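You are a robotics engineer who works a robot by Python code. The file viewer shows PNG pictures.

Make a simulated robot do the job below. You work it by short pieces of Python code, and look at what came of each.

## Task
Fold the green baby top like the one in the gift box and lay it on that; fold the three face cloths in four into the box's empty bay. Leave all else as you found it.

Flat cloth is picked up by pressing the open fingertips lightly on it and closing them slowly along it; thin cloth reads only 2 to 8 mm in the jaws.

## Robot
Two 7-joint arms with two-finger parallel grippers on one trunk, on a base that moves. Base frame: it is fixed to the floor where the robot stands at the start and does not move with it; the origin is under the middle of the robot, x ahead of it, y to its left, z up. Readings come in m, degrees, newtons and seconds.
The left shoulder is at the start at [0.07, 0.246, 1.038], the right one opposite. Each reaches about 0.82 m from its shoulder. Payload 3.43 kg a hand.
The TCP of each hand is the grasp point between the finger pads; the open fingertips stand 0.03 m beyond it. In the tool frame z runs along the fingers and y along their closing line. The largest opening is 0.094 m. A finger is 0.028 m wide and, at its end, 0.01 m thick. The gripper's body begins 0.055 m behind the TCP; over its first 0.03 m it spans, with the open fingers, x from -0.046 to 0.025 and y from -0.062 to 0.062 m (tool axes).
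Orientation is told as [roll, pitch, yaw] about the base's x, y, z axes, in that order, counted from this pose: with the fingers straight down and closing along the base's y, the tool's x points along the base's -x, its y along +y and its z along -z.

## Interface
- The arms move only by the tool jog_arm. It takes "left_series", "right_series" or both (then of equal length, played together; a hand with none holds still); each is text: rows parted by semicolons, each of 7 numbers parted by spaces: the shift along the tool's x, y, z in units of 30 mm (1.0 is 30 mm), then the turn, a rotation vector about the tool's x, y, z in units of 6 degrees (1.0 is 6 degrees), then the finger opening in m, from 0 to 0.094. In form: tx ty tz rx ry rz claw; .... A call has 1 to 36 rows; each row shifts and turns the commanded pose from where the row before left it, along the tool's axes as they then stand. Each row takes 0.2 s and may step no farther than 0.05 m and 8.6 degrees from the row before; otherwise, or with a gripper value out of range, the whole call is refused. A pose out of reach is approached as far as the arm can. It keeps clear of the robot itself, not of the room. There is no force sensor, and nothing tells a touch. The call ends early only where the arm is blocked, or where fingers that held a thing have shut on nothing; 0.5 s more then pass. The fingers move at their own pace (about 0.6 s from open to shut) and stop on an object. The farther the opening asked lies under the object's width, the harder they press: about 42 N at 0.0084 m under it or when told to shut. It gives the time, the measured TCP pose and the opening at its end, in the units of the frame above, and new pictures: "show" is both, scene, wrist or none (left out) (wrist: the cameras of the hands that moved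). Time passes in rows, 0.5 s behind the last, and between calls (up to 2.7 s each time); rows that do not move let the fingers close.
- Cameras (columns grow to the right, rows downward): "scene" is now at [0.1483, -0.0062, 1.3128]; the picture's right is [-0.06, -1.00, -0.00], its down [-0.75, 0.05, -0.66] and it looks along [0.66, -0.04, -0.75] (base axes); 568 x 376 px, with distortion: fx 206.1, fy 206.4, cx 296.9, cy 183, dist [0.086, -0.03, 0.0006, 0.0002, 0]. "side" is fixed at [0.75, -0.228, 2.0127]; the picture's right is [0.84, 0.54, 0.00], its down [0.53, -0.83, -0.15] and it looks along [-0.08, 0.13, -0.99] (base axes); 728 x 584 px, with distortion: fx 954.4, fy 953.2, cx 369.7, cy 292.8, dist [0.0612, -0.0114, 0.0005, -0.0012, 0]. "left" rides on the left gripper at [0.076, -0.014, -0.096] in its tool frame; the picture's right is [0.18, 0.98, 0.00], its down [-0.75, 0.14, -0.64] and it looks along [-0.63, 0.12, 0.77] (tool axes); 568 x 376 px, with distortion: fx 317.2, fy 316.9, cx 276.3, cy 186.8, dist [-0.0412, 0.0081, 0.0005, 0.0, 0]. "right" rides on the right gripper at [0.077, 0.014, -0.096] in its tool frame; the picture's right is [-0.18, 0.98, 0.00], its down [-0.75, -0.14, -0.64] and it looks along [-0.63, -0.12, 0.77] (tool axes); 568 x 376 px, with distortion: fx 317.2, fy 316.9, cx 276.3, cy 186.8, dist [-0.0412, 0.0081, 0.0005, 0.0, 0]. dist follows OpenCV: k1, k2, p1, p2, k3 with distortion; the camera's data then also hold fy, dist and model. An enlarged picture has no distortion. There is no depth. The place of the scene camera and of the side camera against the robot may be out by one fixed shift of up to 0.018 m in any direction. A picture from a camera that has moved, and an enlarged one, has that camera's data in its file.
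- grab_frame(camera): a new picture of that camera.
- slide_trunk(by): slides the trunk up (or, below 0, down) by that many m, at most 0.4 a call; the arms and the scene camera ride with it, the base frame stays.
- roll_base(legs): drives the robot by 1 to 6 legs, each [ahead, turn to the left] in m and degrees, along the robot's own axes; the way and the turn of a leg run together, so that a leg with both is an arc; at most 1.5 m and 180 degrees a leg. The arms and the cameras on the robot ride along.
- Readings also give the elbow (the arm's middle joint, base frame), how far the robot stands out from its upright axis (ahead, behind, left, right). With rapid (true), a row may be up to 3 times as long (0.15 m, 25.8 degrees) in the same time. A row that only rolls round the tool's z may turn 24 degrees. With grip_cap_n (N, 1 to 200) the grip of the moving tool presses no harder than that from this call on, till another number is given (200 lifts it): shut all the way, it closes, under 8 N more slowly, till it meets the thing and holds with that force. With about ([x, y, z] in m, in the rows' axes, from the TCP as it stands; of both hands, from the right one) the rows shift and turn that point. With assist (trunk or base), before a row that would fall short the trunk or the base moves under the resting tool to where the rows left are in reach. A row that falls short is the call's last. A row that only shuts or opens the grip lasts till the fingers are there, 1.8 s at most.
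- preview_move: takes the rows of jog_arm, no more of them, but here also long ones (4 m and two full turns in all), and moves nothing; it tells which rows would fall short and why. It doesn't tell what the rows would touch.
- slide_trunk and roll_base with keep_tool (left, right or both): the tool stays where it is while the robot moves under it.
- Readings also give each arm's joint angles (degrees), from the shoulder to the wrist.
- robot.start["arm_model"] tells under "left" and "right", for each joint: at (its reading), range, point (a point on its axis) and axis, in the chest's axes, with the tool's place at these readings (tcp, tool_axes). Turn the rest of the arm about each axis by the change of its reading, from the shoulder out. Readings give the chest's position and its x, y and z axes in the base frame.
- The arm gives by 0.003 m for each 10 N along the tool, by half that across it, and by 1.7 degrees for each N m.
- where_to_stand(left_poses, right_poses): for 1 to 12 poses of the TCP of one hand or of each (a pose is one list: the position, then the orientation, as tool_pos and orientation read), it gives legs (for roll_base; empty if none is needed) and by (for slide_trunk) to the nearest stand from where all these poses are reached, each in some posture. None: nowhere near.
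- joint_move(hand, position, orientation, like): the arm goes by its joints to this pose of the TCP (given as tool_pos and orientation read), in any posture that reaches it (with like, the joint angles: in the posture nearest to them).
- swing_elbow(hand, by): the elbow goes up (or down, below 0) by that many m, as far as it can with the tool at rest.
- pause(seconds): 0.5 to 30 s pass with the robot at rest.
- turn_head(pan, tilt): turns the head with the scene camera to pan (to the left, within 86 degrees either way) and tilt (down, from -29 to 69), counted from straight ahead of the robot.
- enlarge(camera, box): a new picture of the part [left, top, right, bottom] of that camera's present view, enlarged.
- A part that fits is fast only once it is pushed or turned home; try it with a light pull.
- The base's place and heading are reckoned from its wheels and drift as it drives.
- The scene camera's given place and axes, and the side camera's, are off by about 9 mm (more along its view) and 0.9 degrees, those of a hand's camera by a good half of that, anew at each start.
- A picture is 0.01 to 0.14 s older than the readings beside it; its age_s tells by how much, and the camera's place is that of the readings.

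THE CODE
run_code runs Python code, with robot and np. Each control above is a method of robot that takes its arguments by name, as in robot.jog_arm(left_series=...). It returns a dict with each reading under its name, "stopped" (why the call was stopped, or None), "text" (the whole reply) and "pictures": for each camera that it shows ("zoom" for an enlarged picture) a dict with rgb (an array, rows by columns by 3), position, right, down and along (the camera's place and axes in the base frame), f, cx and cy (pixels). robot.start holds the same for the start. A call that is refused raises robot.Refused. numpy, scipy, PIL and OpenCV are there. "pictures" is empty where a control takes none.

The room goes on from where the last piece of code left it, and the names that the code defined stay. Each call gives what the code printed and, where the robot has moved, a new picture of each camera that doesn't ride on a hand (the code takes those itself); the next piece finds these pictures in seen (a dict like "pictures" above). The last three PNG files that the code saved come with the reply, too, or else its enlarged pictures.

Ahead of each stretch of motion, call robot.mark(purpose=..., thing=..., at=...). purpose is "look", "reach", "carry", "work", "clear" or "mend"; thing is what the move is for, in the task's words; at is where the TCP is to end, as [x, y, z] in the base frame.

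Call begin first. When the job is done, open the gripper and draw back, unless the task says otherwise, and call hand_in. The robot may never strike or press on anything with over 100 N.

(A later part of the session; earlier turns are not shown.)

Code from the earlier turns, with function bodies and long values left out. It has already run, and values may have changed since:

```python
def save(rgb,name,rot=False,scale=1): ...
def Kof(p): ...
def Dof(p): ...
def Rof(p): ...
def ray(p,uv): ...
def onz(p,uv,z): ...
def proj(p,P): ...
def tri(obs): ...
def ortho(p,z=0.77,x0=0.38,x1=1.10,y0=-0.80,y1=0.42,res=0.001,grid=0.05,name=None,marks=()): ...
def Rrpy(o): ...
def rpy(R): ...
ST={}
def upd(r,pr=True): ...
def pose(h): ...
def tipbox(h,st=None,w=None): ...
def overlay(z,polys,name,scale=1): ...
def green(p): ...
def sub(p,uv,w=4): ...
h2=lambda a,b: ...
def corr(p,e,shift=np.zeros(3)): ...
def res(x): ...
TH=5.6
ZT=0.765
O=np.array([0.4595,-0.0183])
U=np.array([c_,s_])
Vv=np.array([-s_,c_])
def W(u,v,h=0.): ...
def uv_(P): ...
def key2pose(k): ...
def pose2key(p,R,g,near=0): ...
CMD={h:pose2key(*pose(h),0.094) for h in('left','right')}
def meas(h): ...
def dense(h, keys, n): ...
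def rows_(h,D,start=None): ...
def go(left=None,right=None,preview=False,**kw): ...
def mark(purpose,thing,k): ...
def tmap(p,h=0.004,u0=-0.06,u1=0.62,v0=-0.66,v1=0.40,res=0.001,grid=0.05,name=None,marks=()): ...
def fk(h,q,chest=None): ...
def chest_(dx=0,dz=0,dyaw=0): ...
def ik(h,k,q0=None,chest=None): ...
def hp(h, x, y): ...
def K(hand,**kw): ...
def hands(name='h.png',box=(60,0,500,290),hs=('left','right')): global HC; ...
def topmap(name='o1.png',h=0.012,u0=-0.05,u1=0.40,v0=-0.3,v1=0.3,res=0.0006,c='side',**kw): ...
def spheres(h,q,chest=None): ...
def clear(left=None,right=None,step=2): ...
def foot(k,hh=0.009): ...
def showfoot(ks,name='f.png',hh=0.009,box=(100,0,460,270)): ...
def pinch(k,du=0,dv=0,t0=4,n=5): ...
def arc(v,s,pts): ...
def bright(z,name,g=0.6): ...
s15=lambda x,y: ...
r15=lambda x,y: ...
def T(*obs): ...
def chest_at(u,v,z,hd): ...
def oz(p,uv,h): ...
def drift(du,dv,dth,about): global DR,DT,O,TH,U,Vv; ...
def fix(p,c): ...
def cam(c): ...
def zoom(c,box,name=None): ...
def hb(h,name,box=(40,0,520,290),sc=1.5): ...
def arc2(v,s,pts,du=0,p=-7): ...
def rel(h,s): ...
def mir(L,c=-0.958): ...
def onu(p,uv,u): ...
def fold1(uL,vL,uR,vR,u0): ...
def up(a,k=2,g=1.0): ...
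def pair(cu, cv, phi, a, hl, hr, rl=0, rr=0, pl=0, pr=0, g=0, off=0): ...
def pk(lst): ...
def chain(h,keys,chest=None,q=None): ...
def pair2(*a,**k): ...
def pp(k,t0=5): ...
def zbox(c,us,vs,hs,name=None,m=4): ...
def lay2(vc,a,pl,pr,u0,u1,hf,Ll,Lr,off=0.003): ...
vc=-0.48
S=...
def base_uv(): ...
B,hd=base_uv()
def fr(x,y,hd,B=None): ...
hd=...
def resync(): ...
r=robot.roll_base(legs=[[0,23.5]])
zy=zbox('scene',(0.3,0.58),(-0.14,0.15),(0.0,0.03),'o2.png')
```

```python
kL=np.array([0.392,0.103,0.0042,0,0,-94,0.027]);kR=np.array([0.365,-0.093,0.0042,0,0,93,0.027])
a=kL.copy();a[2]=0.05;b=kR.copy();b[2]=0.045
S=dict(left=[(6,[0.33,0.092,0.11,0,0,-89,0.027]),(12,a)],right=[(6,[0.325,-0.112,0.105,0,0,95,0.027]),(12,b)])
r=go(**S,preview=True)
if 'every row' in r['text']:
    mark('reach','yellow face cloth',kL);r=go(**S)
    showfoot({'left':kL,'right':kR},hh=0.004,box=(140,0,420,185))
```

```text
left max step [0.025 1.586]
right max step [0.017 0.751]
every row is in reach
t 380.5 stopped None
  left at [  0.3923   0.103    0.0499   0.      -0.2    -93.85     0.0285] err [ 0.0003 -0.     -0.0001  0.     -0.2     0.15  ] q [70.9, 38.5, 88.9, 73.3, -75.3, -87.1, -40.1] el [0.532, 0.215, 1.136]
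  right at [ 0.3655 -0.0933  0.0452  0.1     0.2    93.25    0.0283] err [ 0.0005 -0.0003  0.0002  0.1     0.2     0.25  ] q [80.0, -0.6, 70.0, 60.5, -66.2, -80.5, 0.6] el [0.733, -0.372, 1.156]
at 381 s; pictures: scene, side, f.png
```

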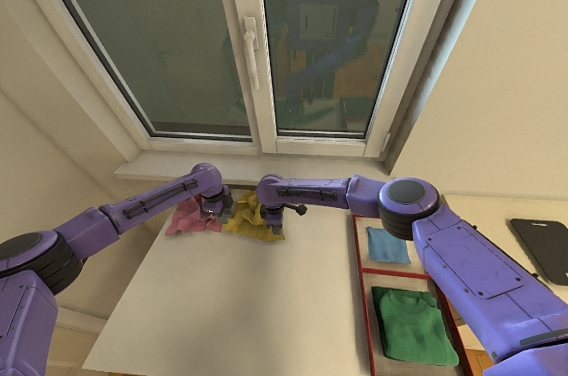

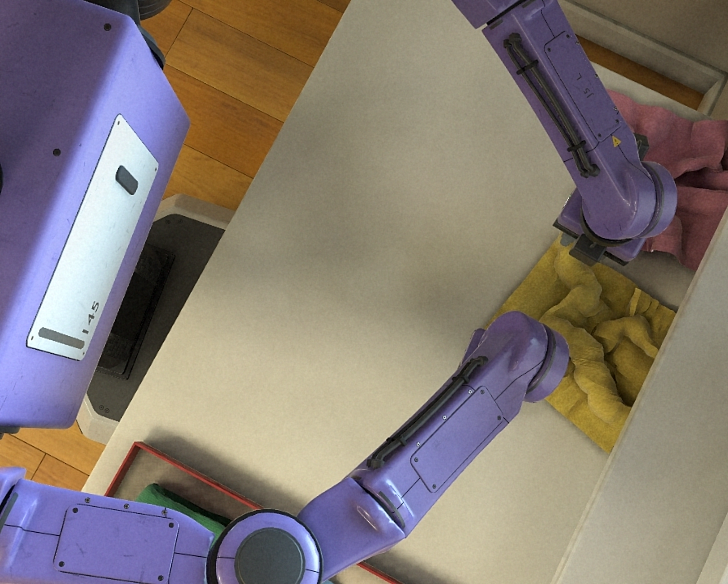

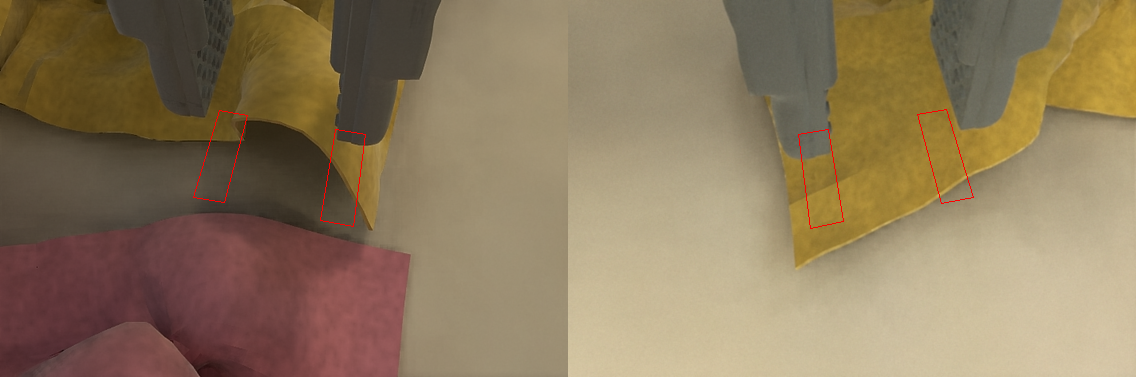

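```python
hands('h.png',box=(220,50,370,149),hs=('left',));save(up(HC['left']['rgb'],2,0.8)[::-1,::-1],'h.png')
z=zbox('scene',(0.35,0.43),(0.06,0.14),(0.0,0.03));save(up(z['rgb'],1.5,0.7),'o2.png')
```

```text
at 381 s; pictures: h.png, o2.png
```

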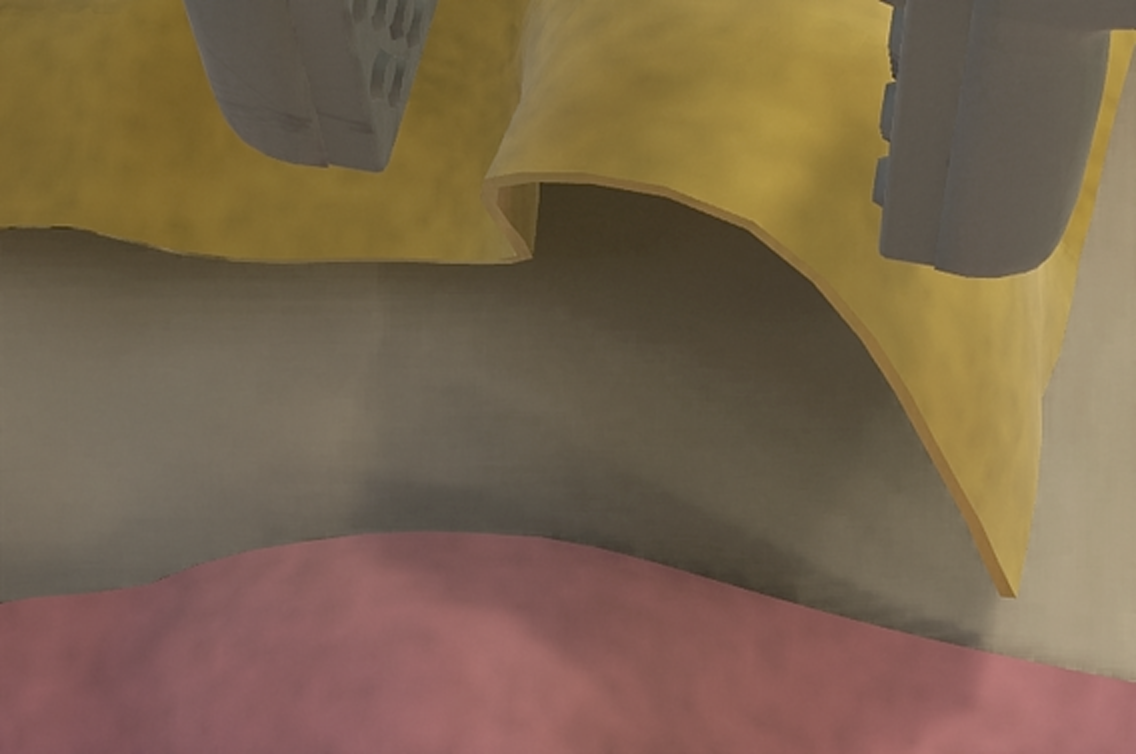

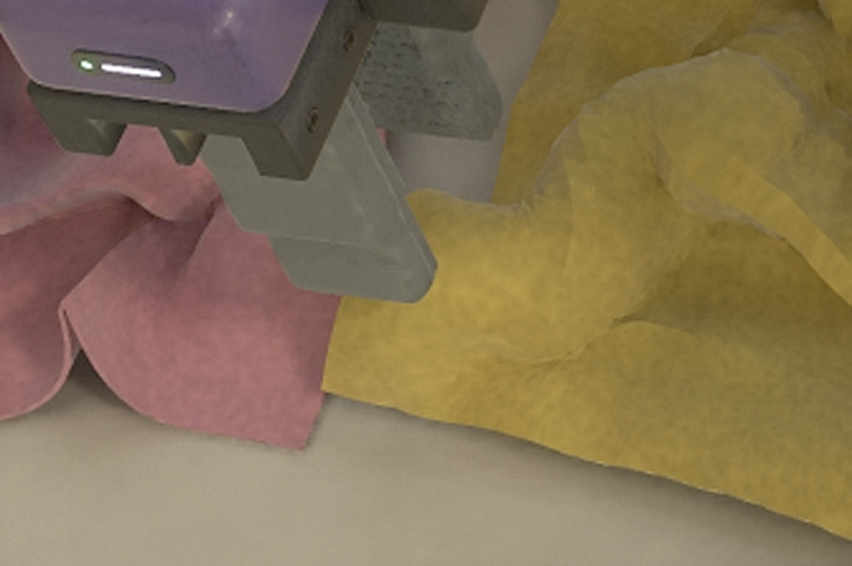

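```python
def onv(p,uv,v):
    a=uv_(onz(p,uv,ZT));b=uv_(onz(p,uv,ZT+0.05));t=(v-a[1])/(b[1]-a[1]);return np.round(a+t*(b-a),4)
for (x,y),v in[((1008,595),0.126),((900,390),0.125),((830,295),0.124),((660,192),0.121),((490,182),0.116),((528,258),0.105)]:
    print(onv(HC['left'],hp('left',x/2,y/2),v))
print(T((HC['left'],hp('left',504,297.5)),(z,(323/1.5,390/1.5))))
print('pink corner',oz(z,(304/1.5,447/1.5),0.003))
```

```text
[0.3672 0.126  0.0228]
[0.3756 0.125  0.0489]
[0.3799 0.124  0.0575]
[0.3893 0.121  0.0613]
[0.4002 0.116  0.0512]
[0.4018 0.105  0.0202]
(array([0.3664, 0.1216, 0.0111]), [0.0002, 0.0002])
pink corner [0.3572 0.1249]
at 381 s; pictures: none, as the robot has not moved
```

```python
kL=np.array([0.348,0.100,0.0042,0,0,-94,0.027]);kR=np.array([0.3635,-0.091,0.0042,0,0,93,0.027])
S=dict(left=[(3,[0.377,0.101,0.04,0,0,-94,0.027]),(6,[0.360,0.1005,0.022,0,0,-94,0.027]),(10,kL)],right=[(10,kR)])
r=go(**S,preview=True);clear(**S)
if 'every row' in r['text']:
    mark('reach','yellow face cloth',kL);r=go(**S)
    hands('h.png',box=(150,20,410,192));z=zbox('scene',(0.31,0.43),(-0.13,0.14),(0.0,0.03));save(up(z['rgb'],1.8,0.7),'o2.png')
```

```text
left max step [0.009 0.   ]
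right max step [0.006 0.   ]
every row is in reach
clearance [0.062, 0.059, 0.059, 0.058, 0.058]
t 383.3 stopped None
  left at [  0.348    0.0997   0.0058   0.3     -0.2    -93.75     0.0286] err [-0.     -0.0003  0.0016  0.3    -0.2     0.25  ] q [66.2, 43.1, 86.5, 81.2, -82.1, -80.2, -37.6] el [0.507, 0.229, 1.122]
  right at [ 0.3642 -0.0914  0.0066 -0.1     0.2    93.25    0.0263] err [ 0.0007 -0.0004  0.0024 -0.1     0.2     0.25  ] q [75.7, -3.9, 67.7, 53.9, -68.2, -76.2, -3.1] el [0.721, -0.359, 1.135]
at 383 s; pictures: scene, side, h.png, o2.png
```

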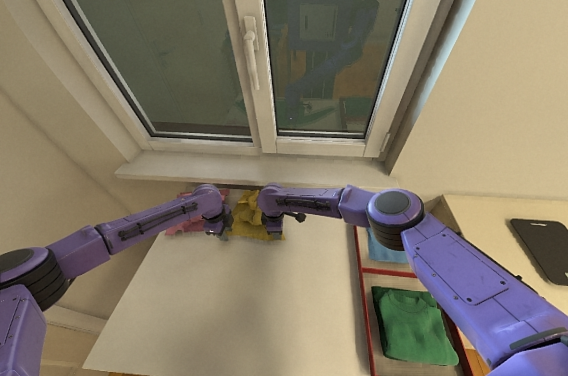

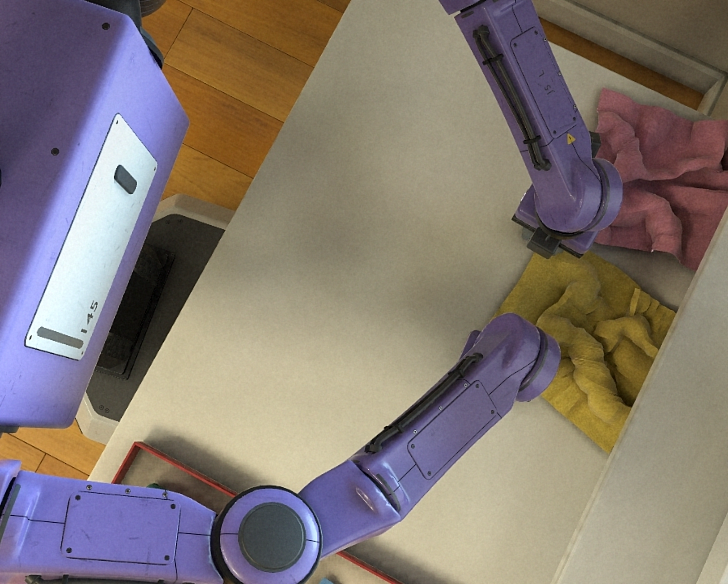

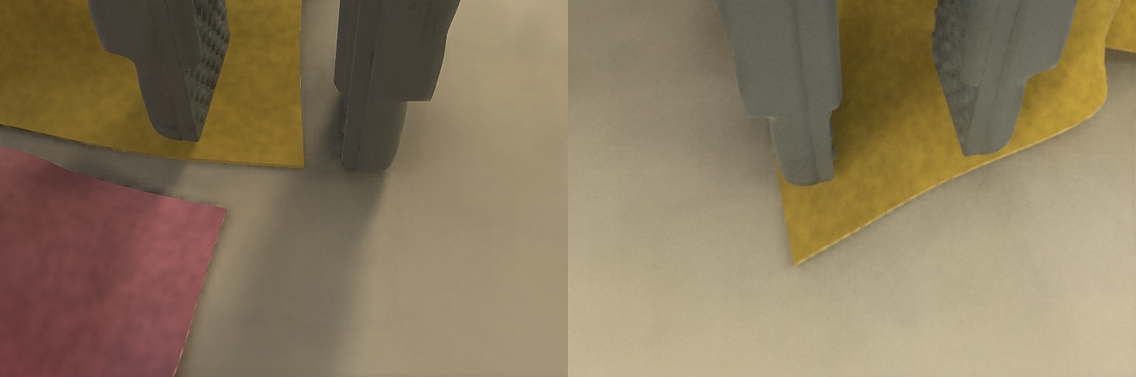

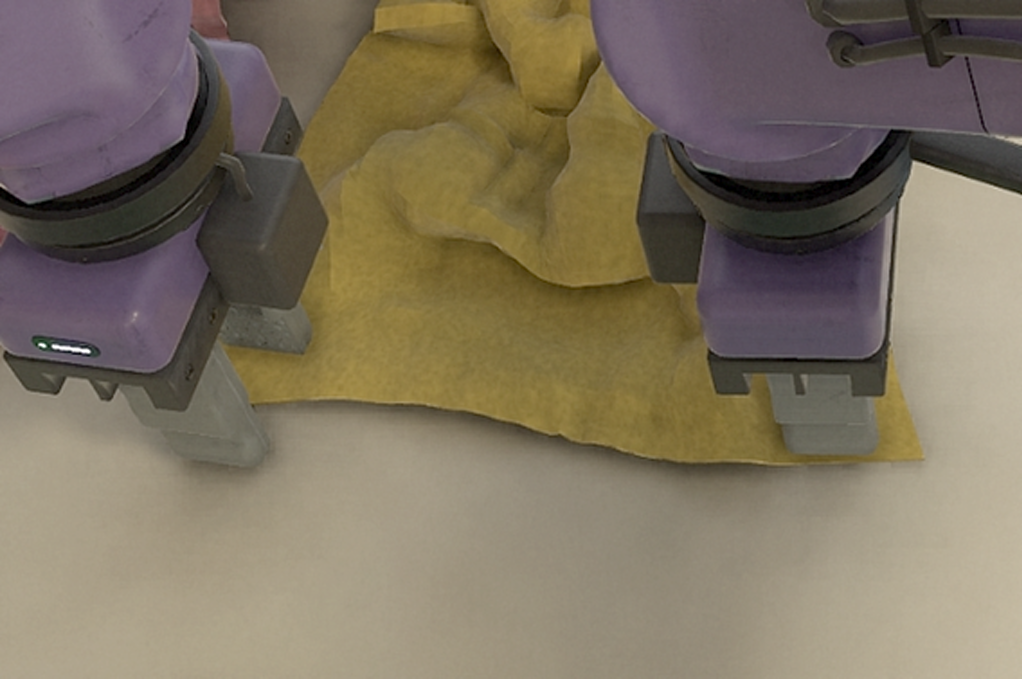

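```python
print(oz(HC['left'],hp('left',303,166),0.003),oz(HC['right'],hp('right',796,265),0.003))
kL=np.array([0.366,0.098,0.0038,0,0,-92,0.027])
S=dict(left=[(2,K('left',du=0.004,h=0.013)),(4,[0.364,0.098,0.012,0,0,-92,0.027])]+pinch(kL,0,0,6,5),right=pinch(kR,0,0,6,5))
mark('reach','yellow face cloth',kL);r=go(**S)
hands('h.png',box=(150,20,410,192))
```

```text
[0.3407 0.1135] [ 0.3416 -0.1205]
t 392.8 stopped None
  left at [  0.3655   0.0977   0.0059  -0.1      0.     -91.85     0.    ] err [-0.0005 -0.0003  0.0021 -0.1     0.      0.15  ] q [66.3, 39.5, 87.5, 75.6, -80.6, -81.5, -37.5] el [0.521, 0.217, 1.118]
  right at [ 0.3635 -0.0912  0.0066 -0.2     0.2    93.05    0.    ] err [ 0.     -0.0002  0.0024 -0.2     0.2     0.05  ] q [75.8, -3.9, 67.5, 54.0, -68.2, -76.1, -2.8] el [0.721, -0.358, 1.135]
at 393 s; pictures: scene, side, h.png
```

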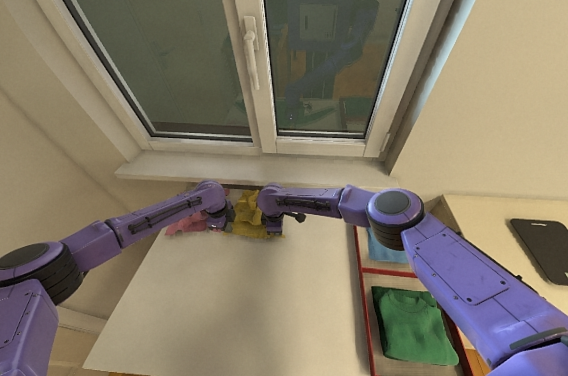

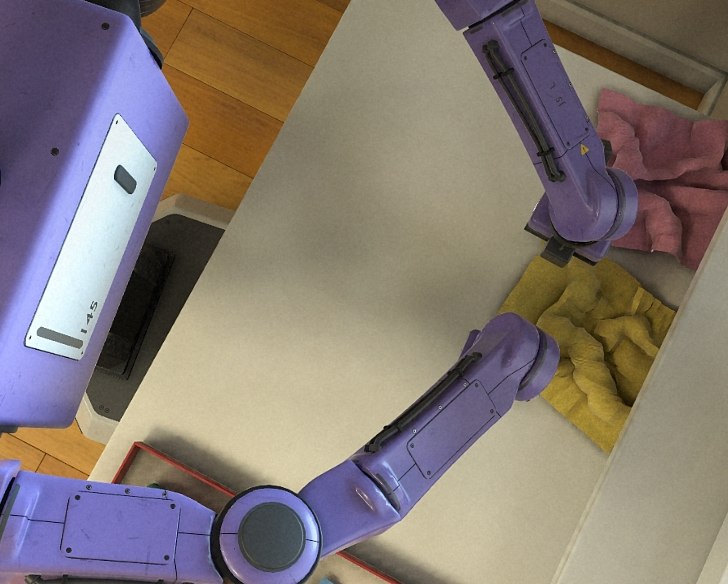

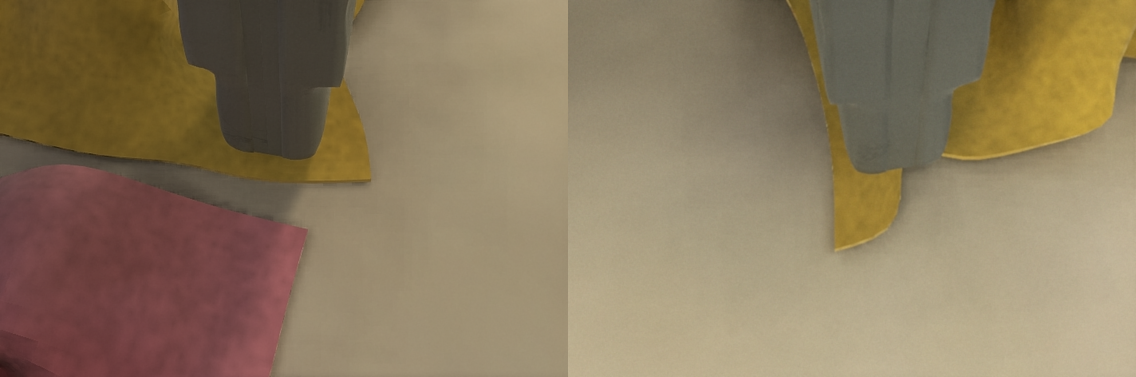

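```python
z=zbox('scene',(0.32,0.43),(0.05,0.14),(0.0,0.02));z2=zbox('scene',(0.32,0.43),(-0.135,-0.045),(0.0,0.02))
save(np.hstack([up(z['rgb'],1.3,0.7),up(z2['rgb'],1.3,0.7)]),'o2.png')
hands('h.png',box=(220,60,350,146));save(np.hstack([up(HC[h]['rgb'],1.3,0.7)[::-1,::-1] for h in HC]),'h.png')
```

```text
at 393 s; pictures: o2.png, h.png
```

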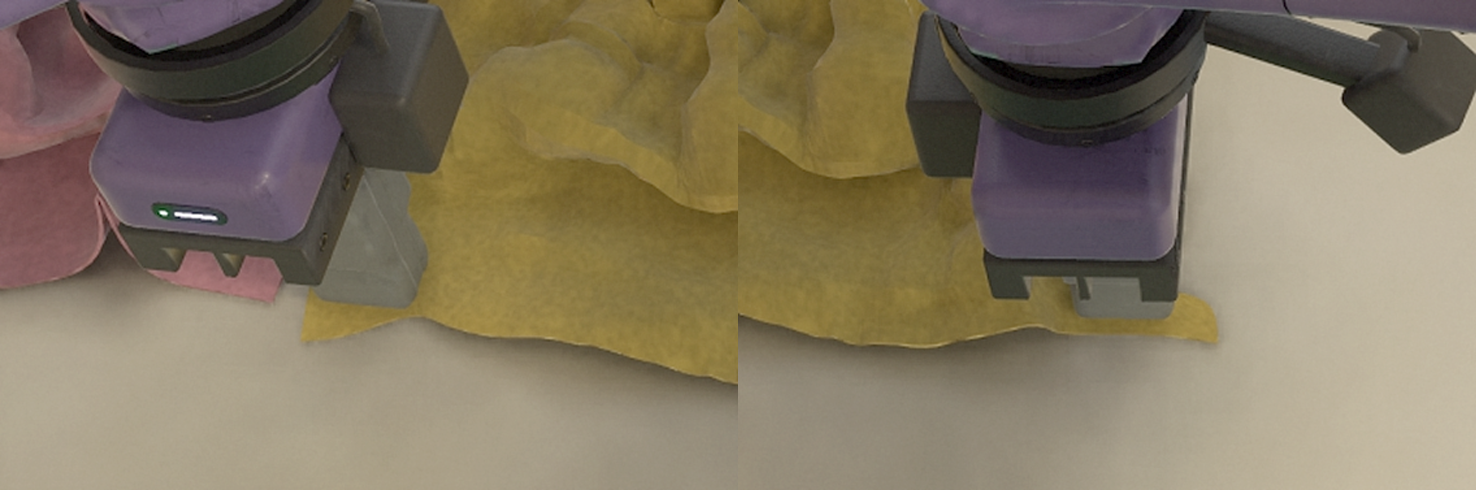

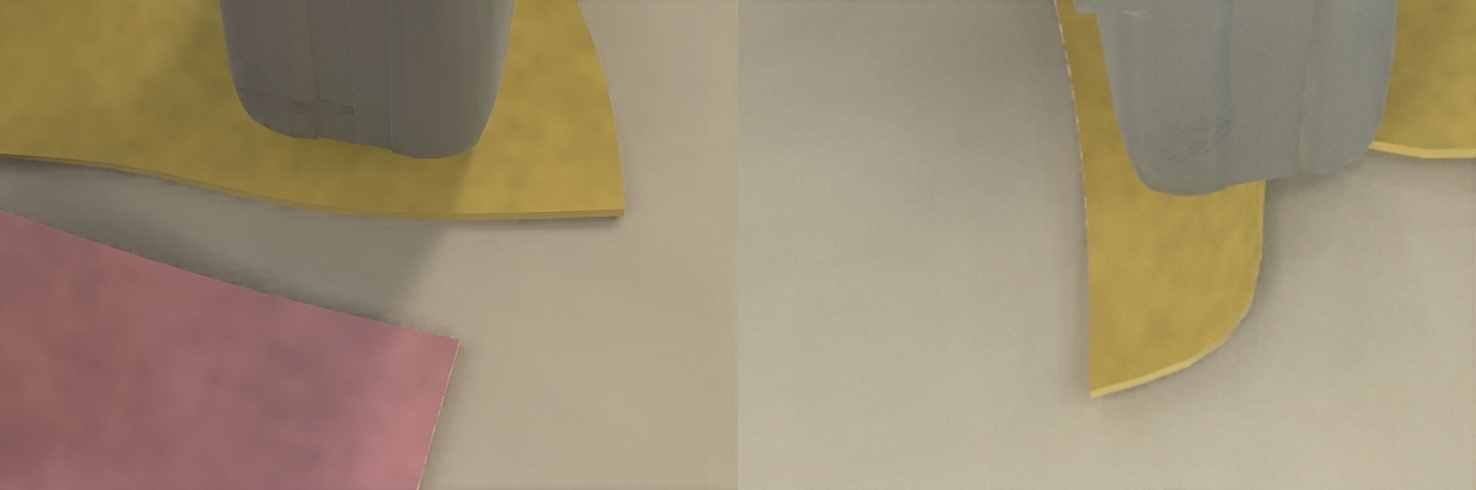

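```python
kL=np.array([0.369,0.097,0.0048,0,0,-92,0.04]);kR=np.array([0.369,-0.088,0.0048,0,0,100,0.04])
a=kL.copy();a[2]=0.024;b=kR.copy();b[2]=0.024
S=dict(left=[(2,K('left',h=0.018,g=0.0)),(5,a)],right=[(2,K('right',h=0.018,g=0.0)),(5,b)])
mark('mend','yellow face cloth',kL);r=go(**S)
showfoot({'left':kL,'right':kR},hh=0.004,box=(140,0,420,185))
```

```text
t 394.3 stopped None
  left at [  0.3686   0.0973   0.024   -0.2      0.     -91.85     0.0404] err [-0.0004  0.0003  0.     -0.2     0.      0.15  ] q [68.5, 40.4, 87.2, 77.4, -78.8, -83.5, -36.3] el [0.521, 0.2209, 1.128]
  right at [ 0.3691 -0.0878  0.0239 -0.1    -0.1    99.85    0.0402] err [ 0.0001  0.0002 -0.0001 -0.1    -0.1    -0.15  ] q [76.5, -3.1, 70.2, 54.9, -68.2, -78.7, -8.9] el [0.724, -0.361, 1.141]
at 394 s; pictures: scene, side, f.png
```

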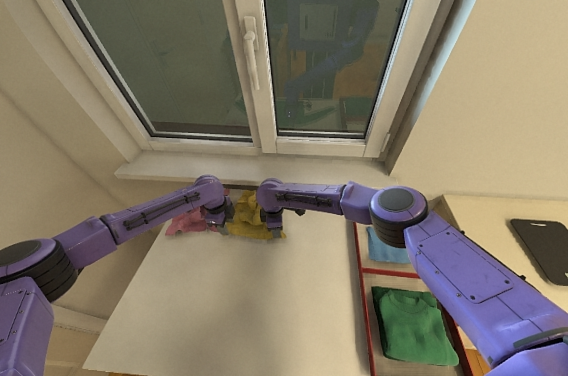

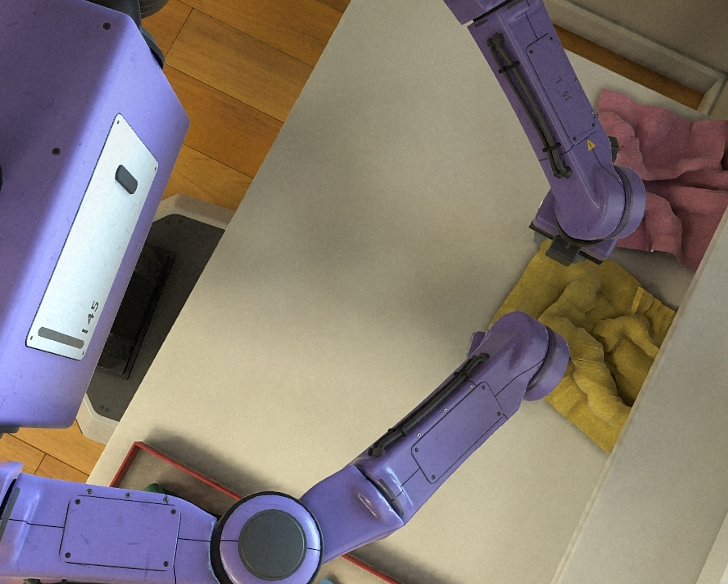

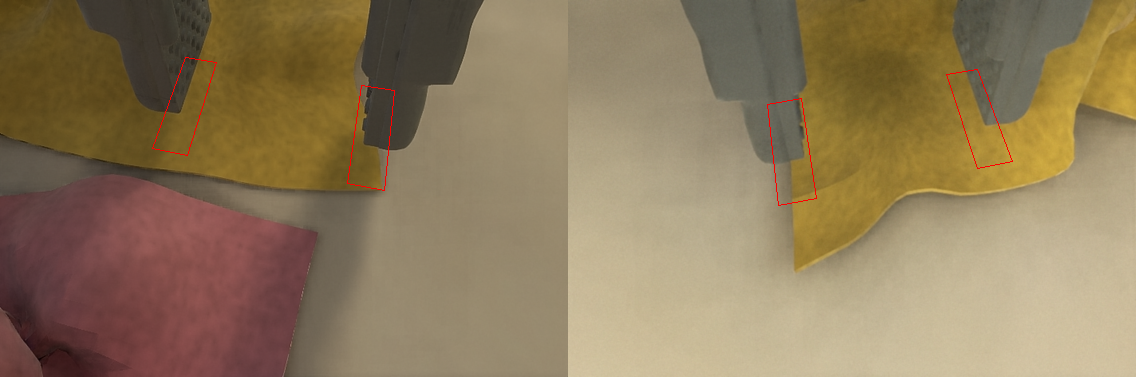

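```python
def pin(k,t0=4,n=7,creep=0.0003):
    k=np.array(k,float);k1=k.copy();k2=k.copy();k1[6]=0.012;k2[6]=0;k2[2]+=0.001
    k1[2]+=creep
    return [(t0,k),(t0+1,k),(t0+1+n,k1),(t0+3+n,k2)]
kL=np.array([0.376,0.096,0.0046,0,0,-92,0.04]);kR=np.array([0.3755,-0.091,0.005,0,0,98,0.04])
S=dict(left=pin(kL),right=pin(kR))
mark('mend','yellow face cloth',kL);r=go(**S)
hands('h.png',box=(150,20,410,192))
```

```text
t 398.4 stopped None
  left at [  0.3753   0.0958   0.0063  -0.1      0.     -91.95     0.0025] err [-0.0007 -0.0002  0.0007 -0.1     0.      0.05  ] q [66.4, 37.6, 88.1, 72.7, -80.2, -81.9, -38.6] el [0.528, 0.21, 1.117]
  right at [ 0.3754 -0.0905  0.0068 -0.3    -0.2    97.95    0.0025] err [-0.0001  0.0005  0.0008 -0.3    -0.2    -0.05  ] q [74.6, -4.7, 69.2, 50.3, -68.4, -76.8, -10.3] el [0.718, -0.355, 1.131]
at 398 s; pictures: scene, side, h.png
```

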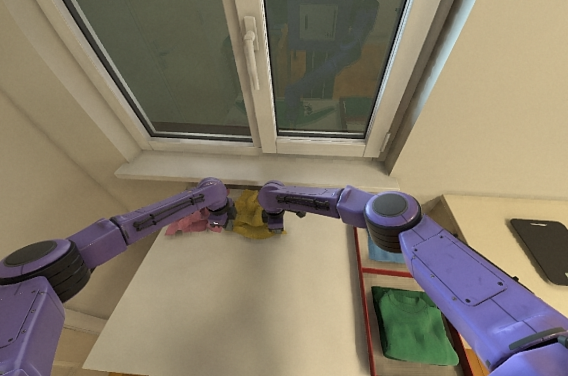

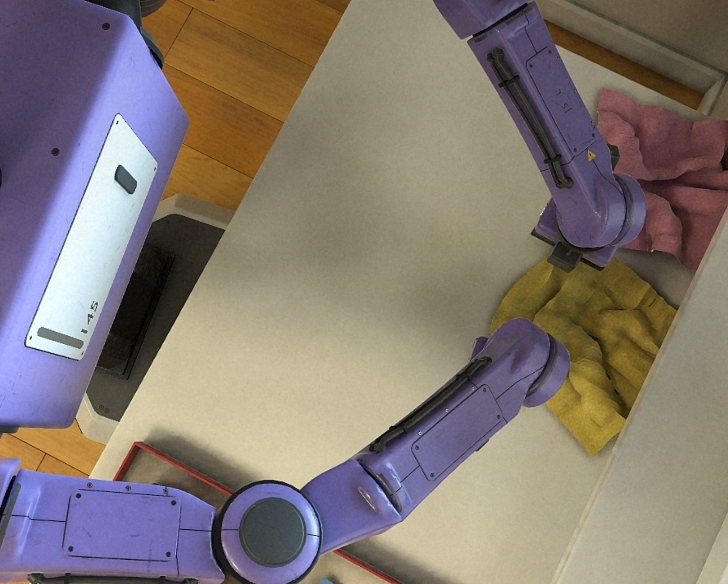

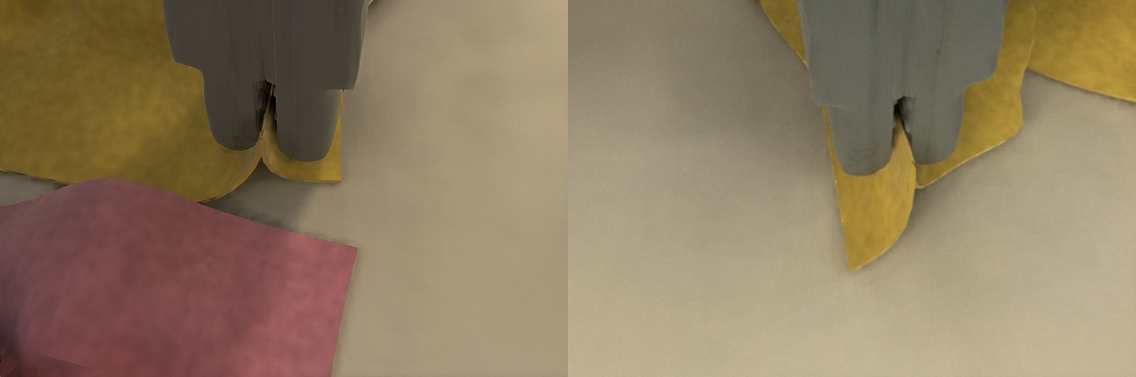

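```python
B,HD=base_uv()
def pr_(x,y,phi,*a,**k):
    c=fr(x,y,HD,B);return pair(c[0],c[1],phi-HD,*a,**k)
S=pk([(5,pair(0.345,-0.008,0,0.097,0.065,0.065)),(10,pair(0.30,-0.025,6,0.1015,0.16,0.16)),(14,pair(0.278,-0.04,27,0.102,0.222,0.222)),(17,pair(0.27,-0.048,48,0.102,0.238,0.238)),(20,pair(0.266,-0.054,67,0.102,0.24,0.24)),(24,pr_(0.425,0.095,90,0.102,0.24,0.24))])
r=go(**S,preview=True);clear(**S)
D={h:dense(h,S[h],24) for h in S};print(np.round(np.linalg.norm(D['left'][:,:3]-D['right'][:,:3],axis=1),4))
if 'every row' in r['text']:
    mark('work','yellow face cloth',S['left'][-1][1]);r=go(**S)
    hands('h.png',box=(0,0,568,376));zs=zbox('scene',(0.1,0.42),(-0.2,0.04),(0.0,0.26),'o2.png');zd=zbox('side',(0.1,0.42),(-0.17,0.0),(0.0,0.25),'o1.png')
```

```text
left max step [0.022 7.291]
right max step [0.024 7.291]
every row is in reach
clearance [0.055, 0.058, 0.062, 0.067, 0.069, 0.068, 0.07, 0.07, 0.07, 0.07, 0.069, 0.068]
[0.1877 0.189  0.1906 0.1924 0.194  0.1961 0.1988 0.2013 0.2028 0.203
 0.2024 0.2022 0.2028 0.204  0.2041 0.2039 0.204  0.2038 0.2041 0.204
 0.2033 0.2032 0.2038 0.204 ]
t 403.7 stopped None
  left at [   0.364    -0.0435    0.2395   -0.2       0.     -171.65      0.0025] err [ 0.      0.0004 -0.0005 -0.2     0.      0.1832] q [83.3, 30.3, 99.7, 91.0, -55.6, -119.0, -79.6] el [0.572, 0.188, 1.191]
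  right at [ 0.1627 -0.073   0.2405 -0.1     0.1     8.45    0.0023] err [ 0.0006 -0.0001  0.0005 -0.1     0.1     0.2832] q [125.1, -2.4, 67.4, 105.9, -38.2, -72.1, 112.5] el [0.691, -0.374, 1.373]
at 404 s; pictures: scene, side, h.png, o2.png, o1.png
```

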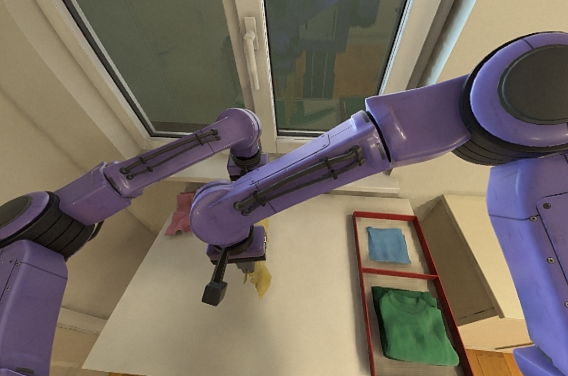

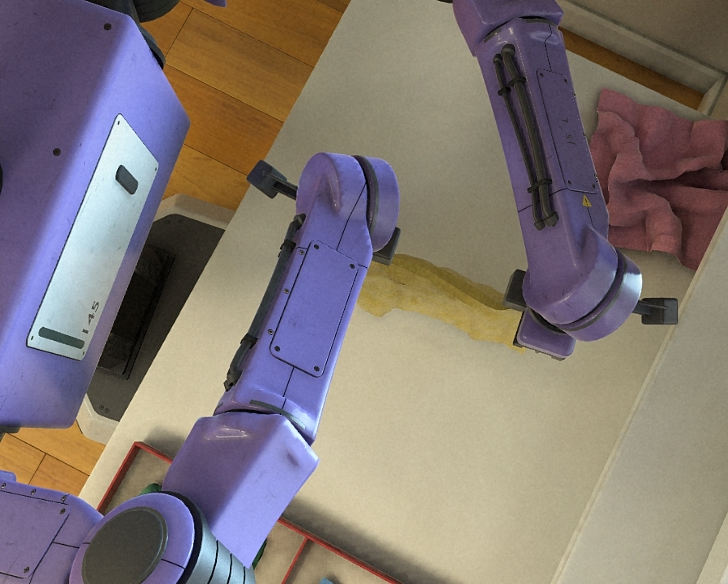

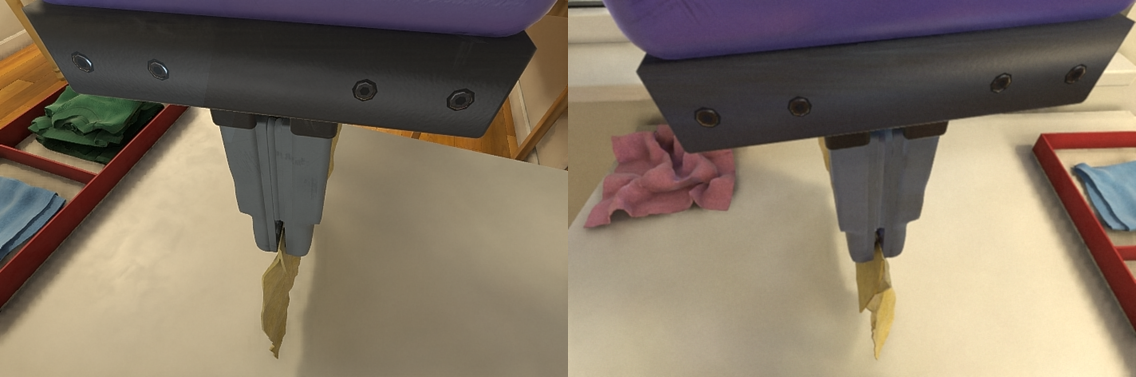

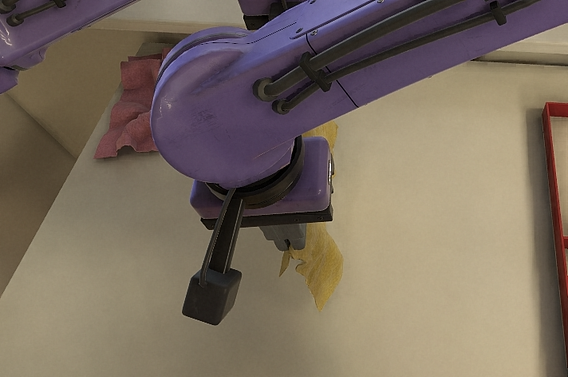

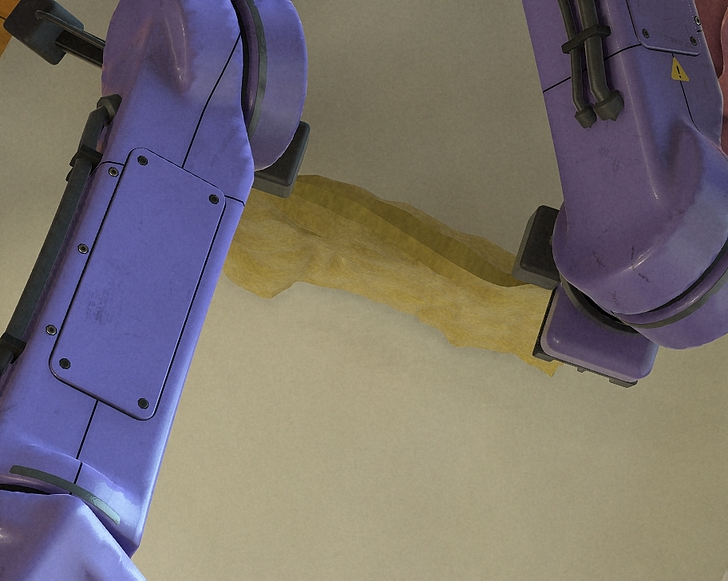

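```python
def rf(P):
    f=np.radians(HD);d=np.array(P[:2])-B;return np.round([d@[np.cos(f),np.sin(f)],d@[-np.sin(f),np.cos(f)],*P[2:]],4)
a=T((zs,(320,310)),(HC['right'],hp('right',877,358)));b=T((zd,(553,376)),(HC['left'],hp('left',277,358)))
print(a,rf(a[0]));print(b,rf(b[0]))
for hh in(0.02,0.04,0.06):print(hh,[rf(oz(zd,p,hh)) for p in[(272,298),(400,313),(455,345),(553,376)]],rf(oz(zs,(343,262),hh)))
hands('h.png',box=(180,0,380,132));save(np.hstack([up(HC[h]['rgb'],1.2,0.8)[::-1,::-1] for h in HC]),'h.png')
```

```text
(array([ 0.1414, -0.0798,  0.0646]), [0.0022, 0.0022]) [0.3015 0.0911 0.0646]
(array([ 0.3875, -0.051 ,  0.047 ]), [0.0045, 0.0045]) [0.5492 0.0847 0.047 ]
0.02 [array([0.3689, 0.0733]), array([0.4498, 0.0907]), array([0.4896, 0.0827]), array([0.5552, 0.0841])] [0.3648 0.0713]
0.04 [array([0.3694, 0.071 ]), array([0.4489, 0.0882]), array([0.4882, 0.0803]), array([0.5526, 0.0816])] [0.3584 0.069 ]
0.06 [array([0.3698, 0.0687]), array([0.4481, 0.0856]), array([0.4866, 0.0778]), array([0.55  , 0.0792])] [0.352  0.0668]
at 406 s; pictures: h.png
```

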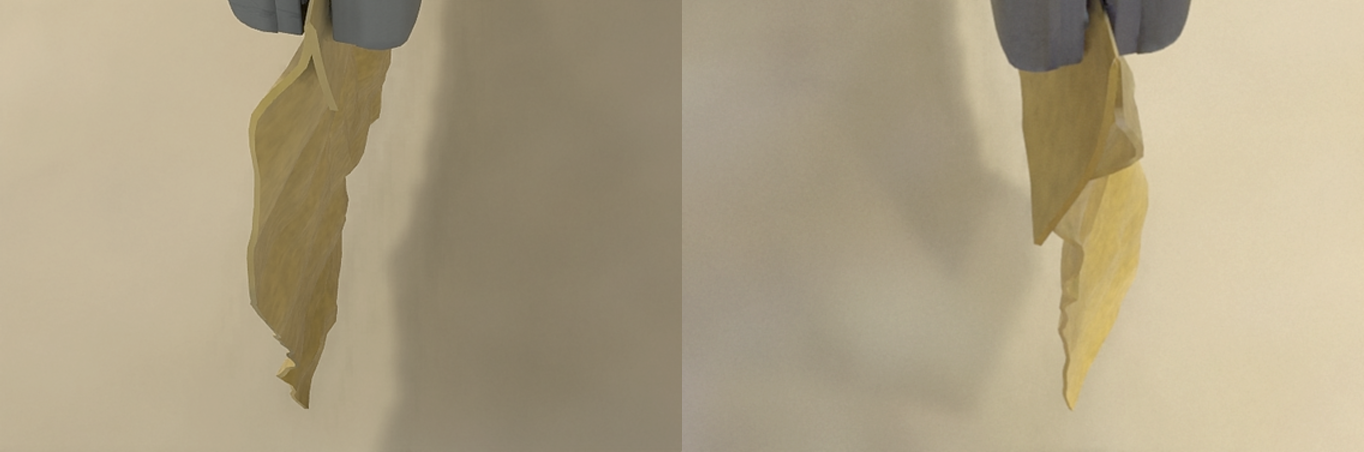

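```python
S=pk([(5,pr_(0.425,0.083,90,0.1025,0.188,0.184)),(9,pr_(0.425,0.04,90,0.1025,0.168,0.164)),(13,pr_(0.425,-0.012,90,0.1025,0.118,0.115)),(18,pr_(0.425,-0.056,90,0.1025,0.064,0.062,-4,0))])
r=go(**S,preview=True);clear(**S)
def rmap(name,h=0.004,x0=0.26,x1=0.60,y0=-0.16,y1=0.18,res=0.0005,c='side'):
    # top-down map in the robot's frame (HD,B)
    global O,U,Vv
    P=[fr(x,y,HD,B) for x in(x0,x1) for y in(y0,y1)];p=cam(c);uv=proj(p,np.array([W(a[0],a[1],h) for a in P]));Hh,Ww=p['rgb'].shape[:2]
    z=zoom(c,[max(0,uv[:,0].min()),max(0,uv[:,1].min()),min(Ww,uv[:,0].max()),min(Hh,uv[:,1].max())])
    sv=(O,U,Vv);f=np.radians(HD);O=W(B[0],B[1],0)[:2];U=sv[1]*np.cos(f)+sv[2]*np.sin(f);Vv=-sv[1]*np.sin(f)+sv[2]*np.cos(f)
    try: tmap(z,h=h,u0=x0,u1=x1,v0=y0,v1=y1,res=res,name=name)
    finally: O,U,Vv=sv
    return z
if 'every row' in r['text']:
    mark('work','yellow face cloth',S['left'][-1][1]);r=go(**S)
    hands('h.png',box=(0,0,568,376));rmap('o1.png');rmap('o2.png',c='scene')
```

```text
left max step [0.02  1.139]
right max step [0.019 0.   ]
every row is in reach
clearance [0.069, 0.069, 0.071, 0.071, 0.071, 0.071, 0.071, 0.068, 0.064]
t 409.7 stopped None
  left at [   0.3861   -0.193     0.0639   -3.8       0.1    -171.75      0.0025] err [ 0.0002  0.0003 -0.0001  0.2     0.1     0.0832] q [68.3, -3.4, 92.5, 55.2, -80.7, -101.3, -88.5] el [0.616, 0.026, 1.112]
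  right at [ 0.1834 -0.2224  0.0624  0.      0.      8.35    0.0023] err [0.0004 0.     0.0004 0.     0.     0.1832] q [113.4, 7.0, 39.2, 121.5, -80.3, -44.4, 115.7] el [0.736, -0.42, 1.311]
at 410 s; pictures: scene, side, h.png, o1.png, o2.png
```

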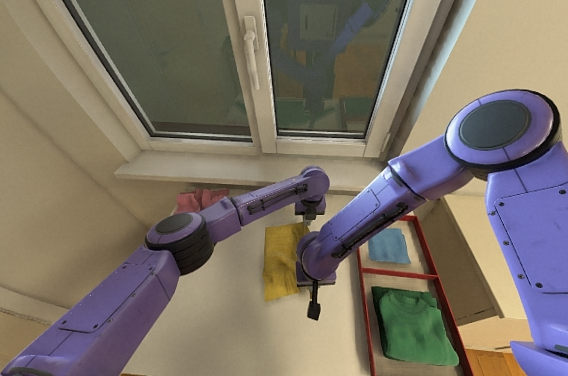

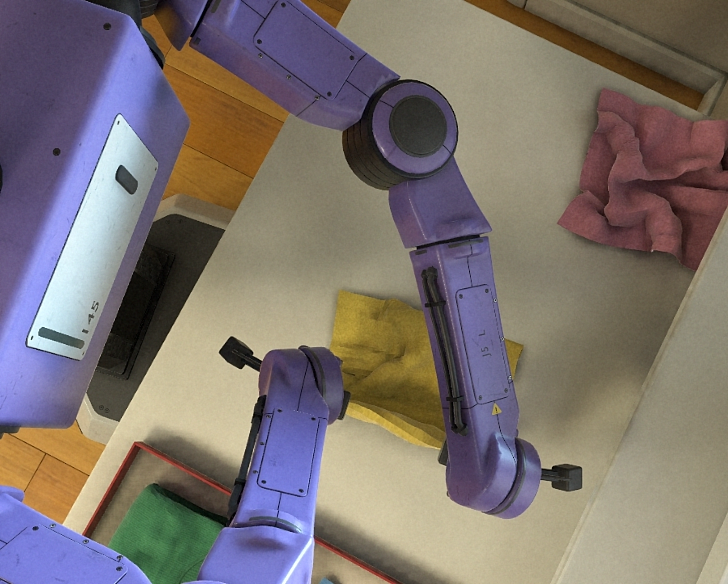

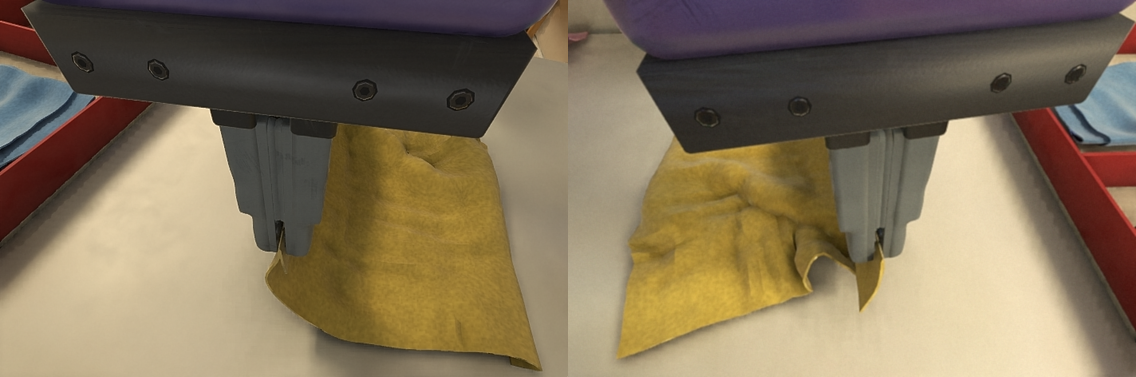

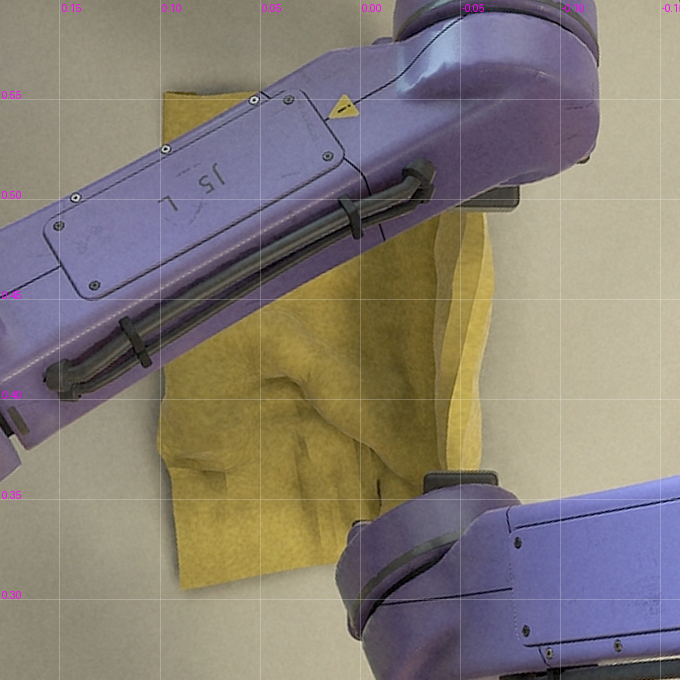

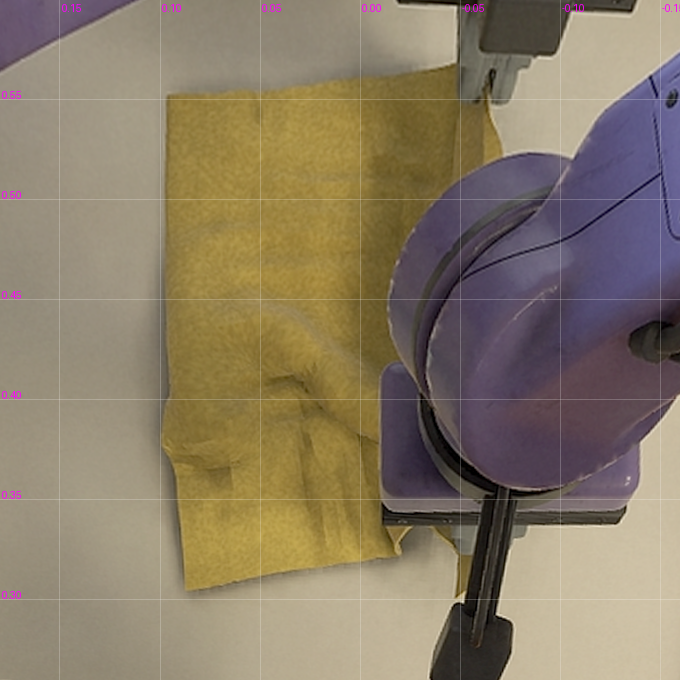

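```python
z=zoom('right',(250,30,530,215));save(up(z['rgb'],2,0.75)[::-1,::-1],'h.png')
z=zoom('left',(10,0,310,198));save(up(z['rgb'],2,0.75)[::-1,::-1],'o2.png')
rmap('o1.png',x0=0.29,x1=0.47,y0=-0.08,y1=0.11,res=0.00025);
```

```text
at 410 s; pictures: h.png, o2.png, o1.png
```

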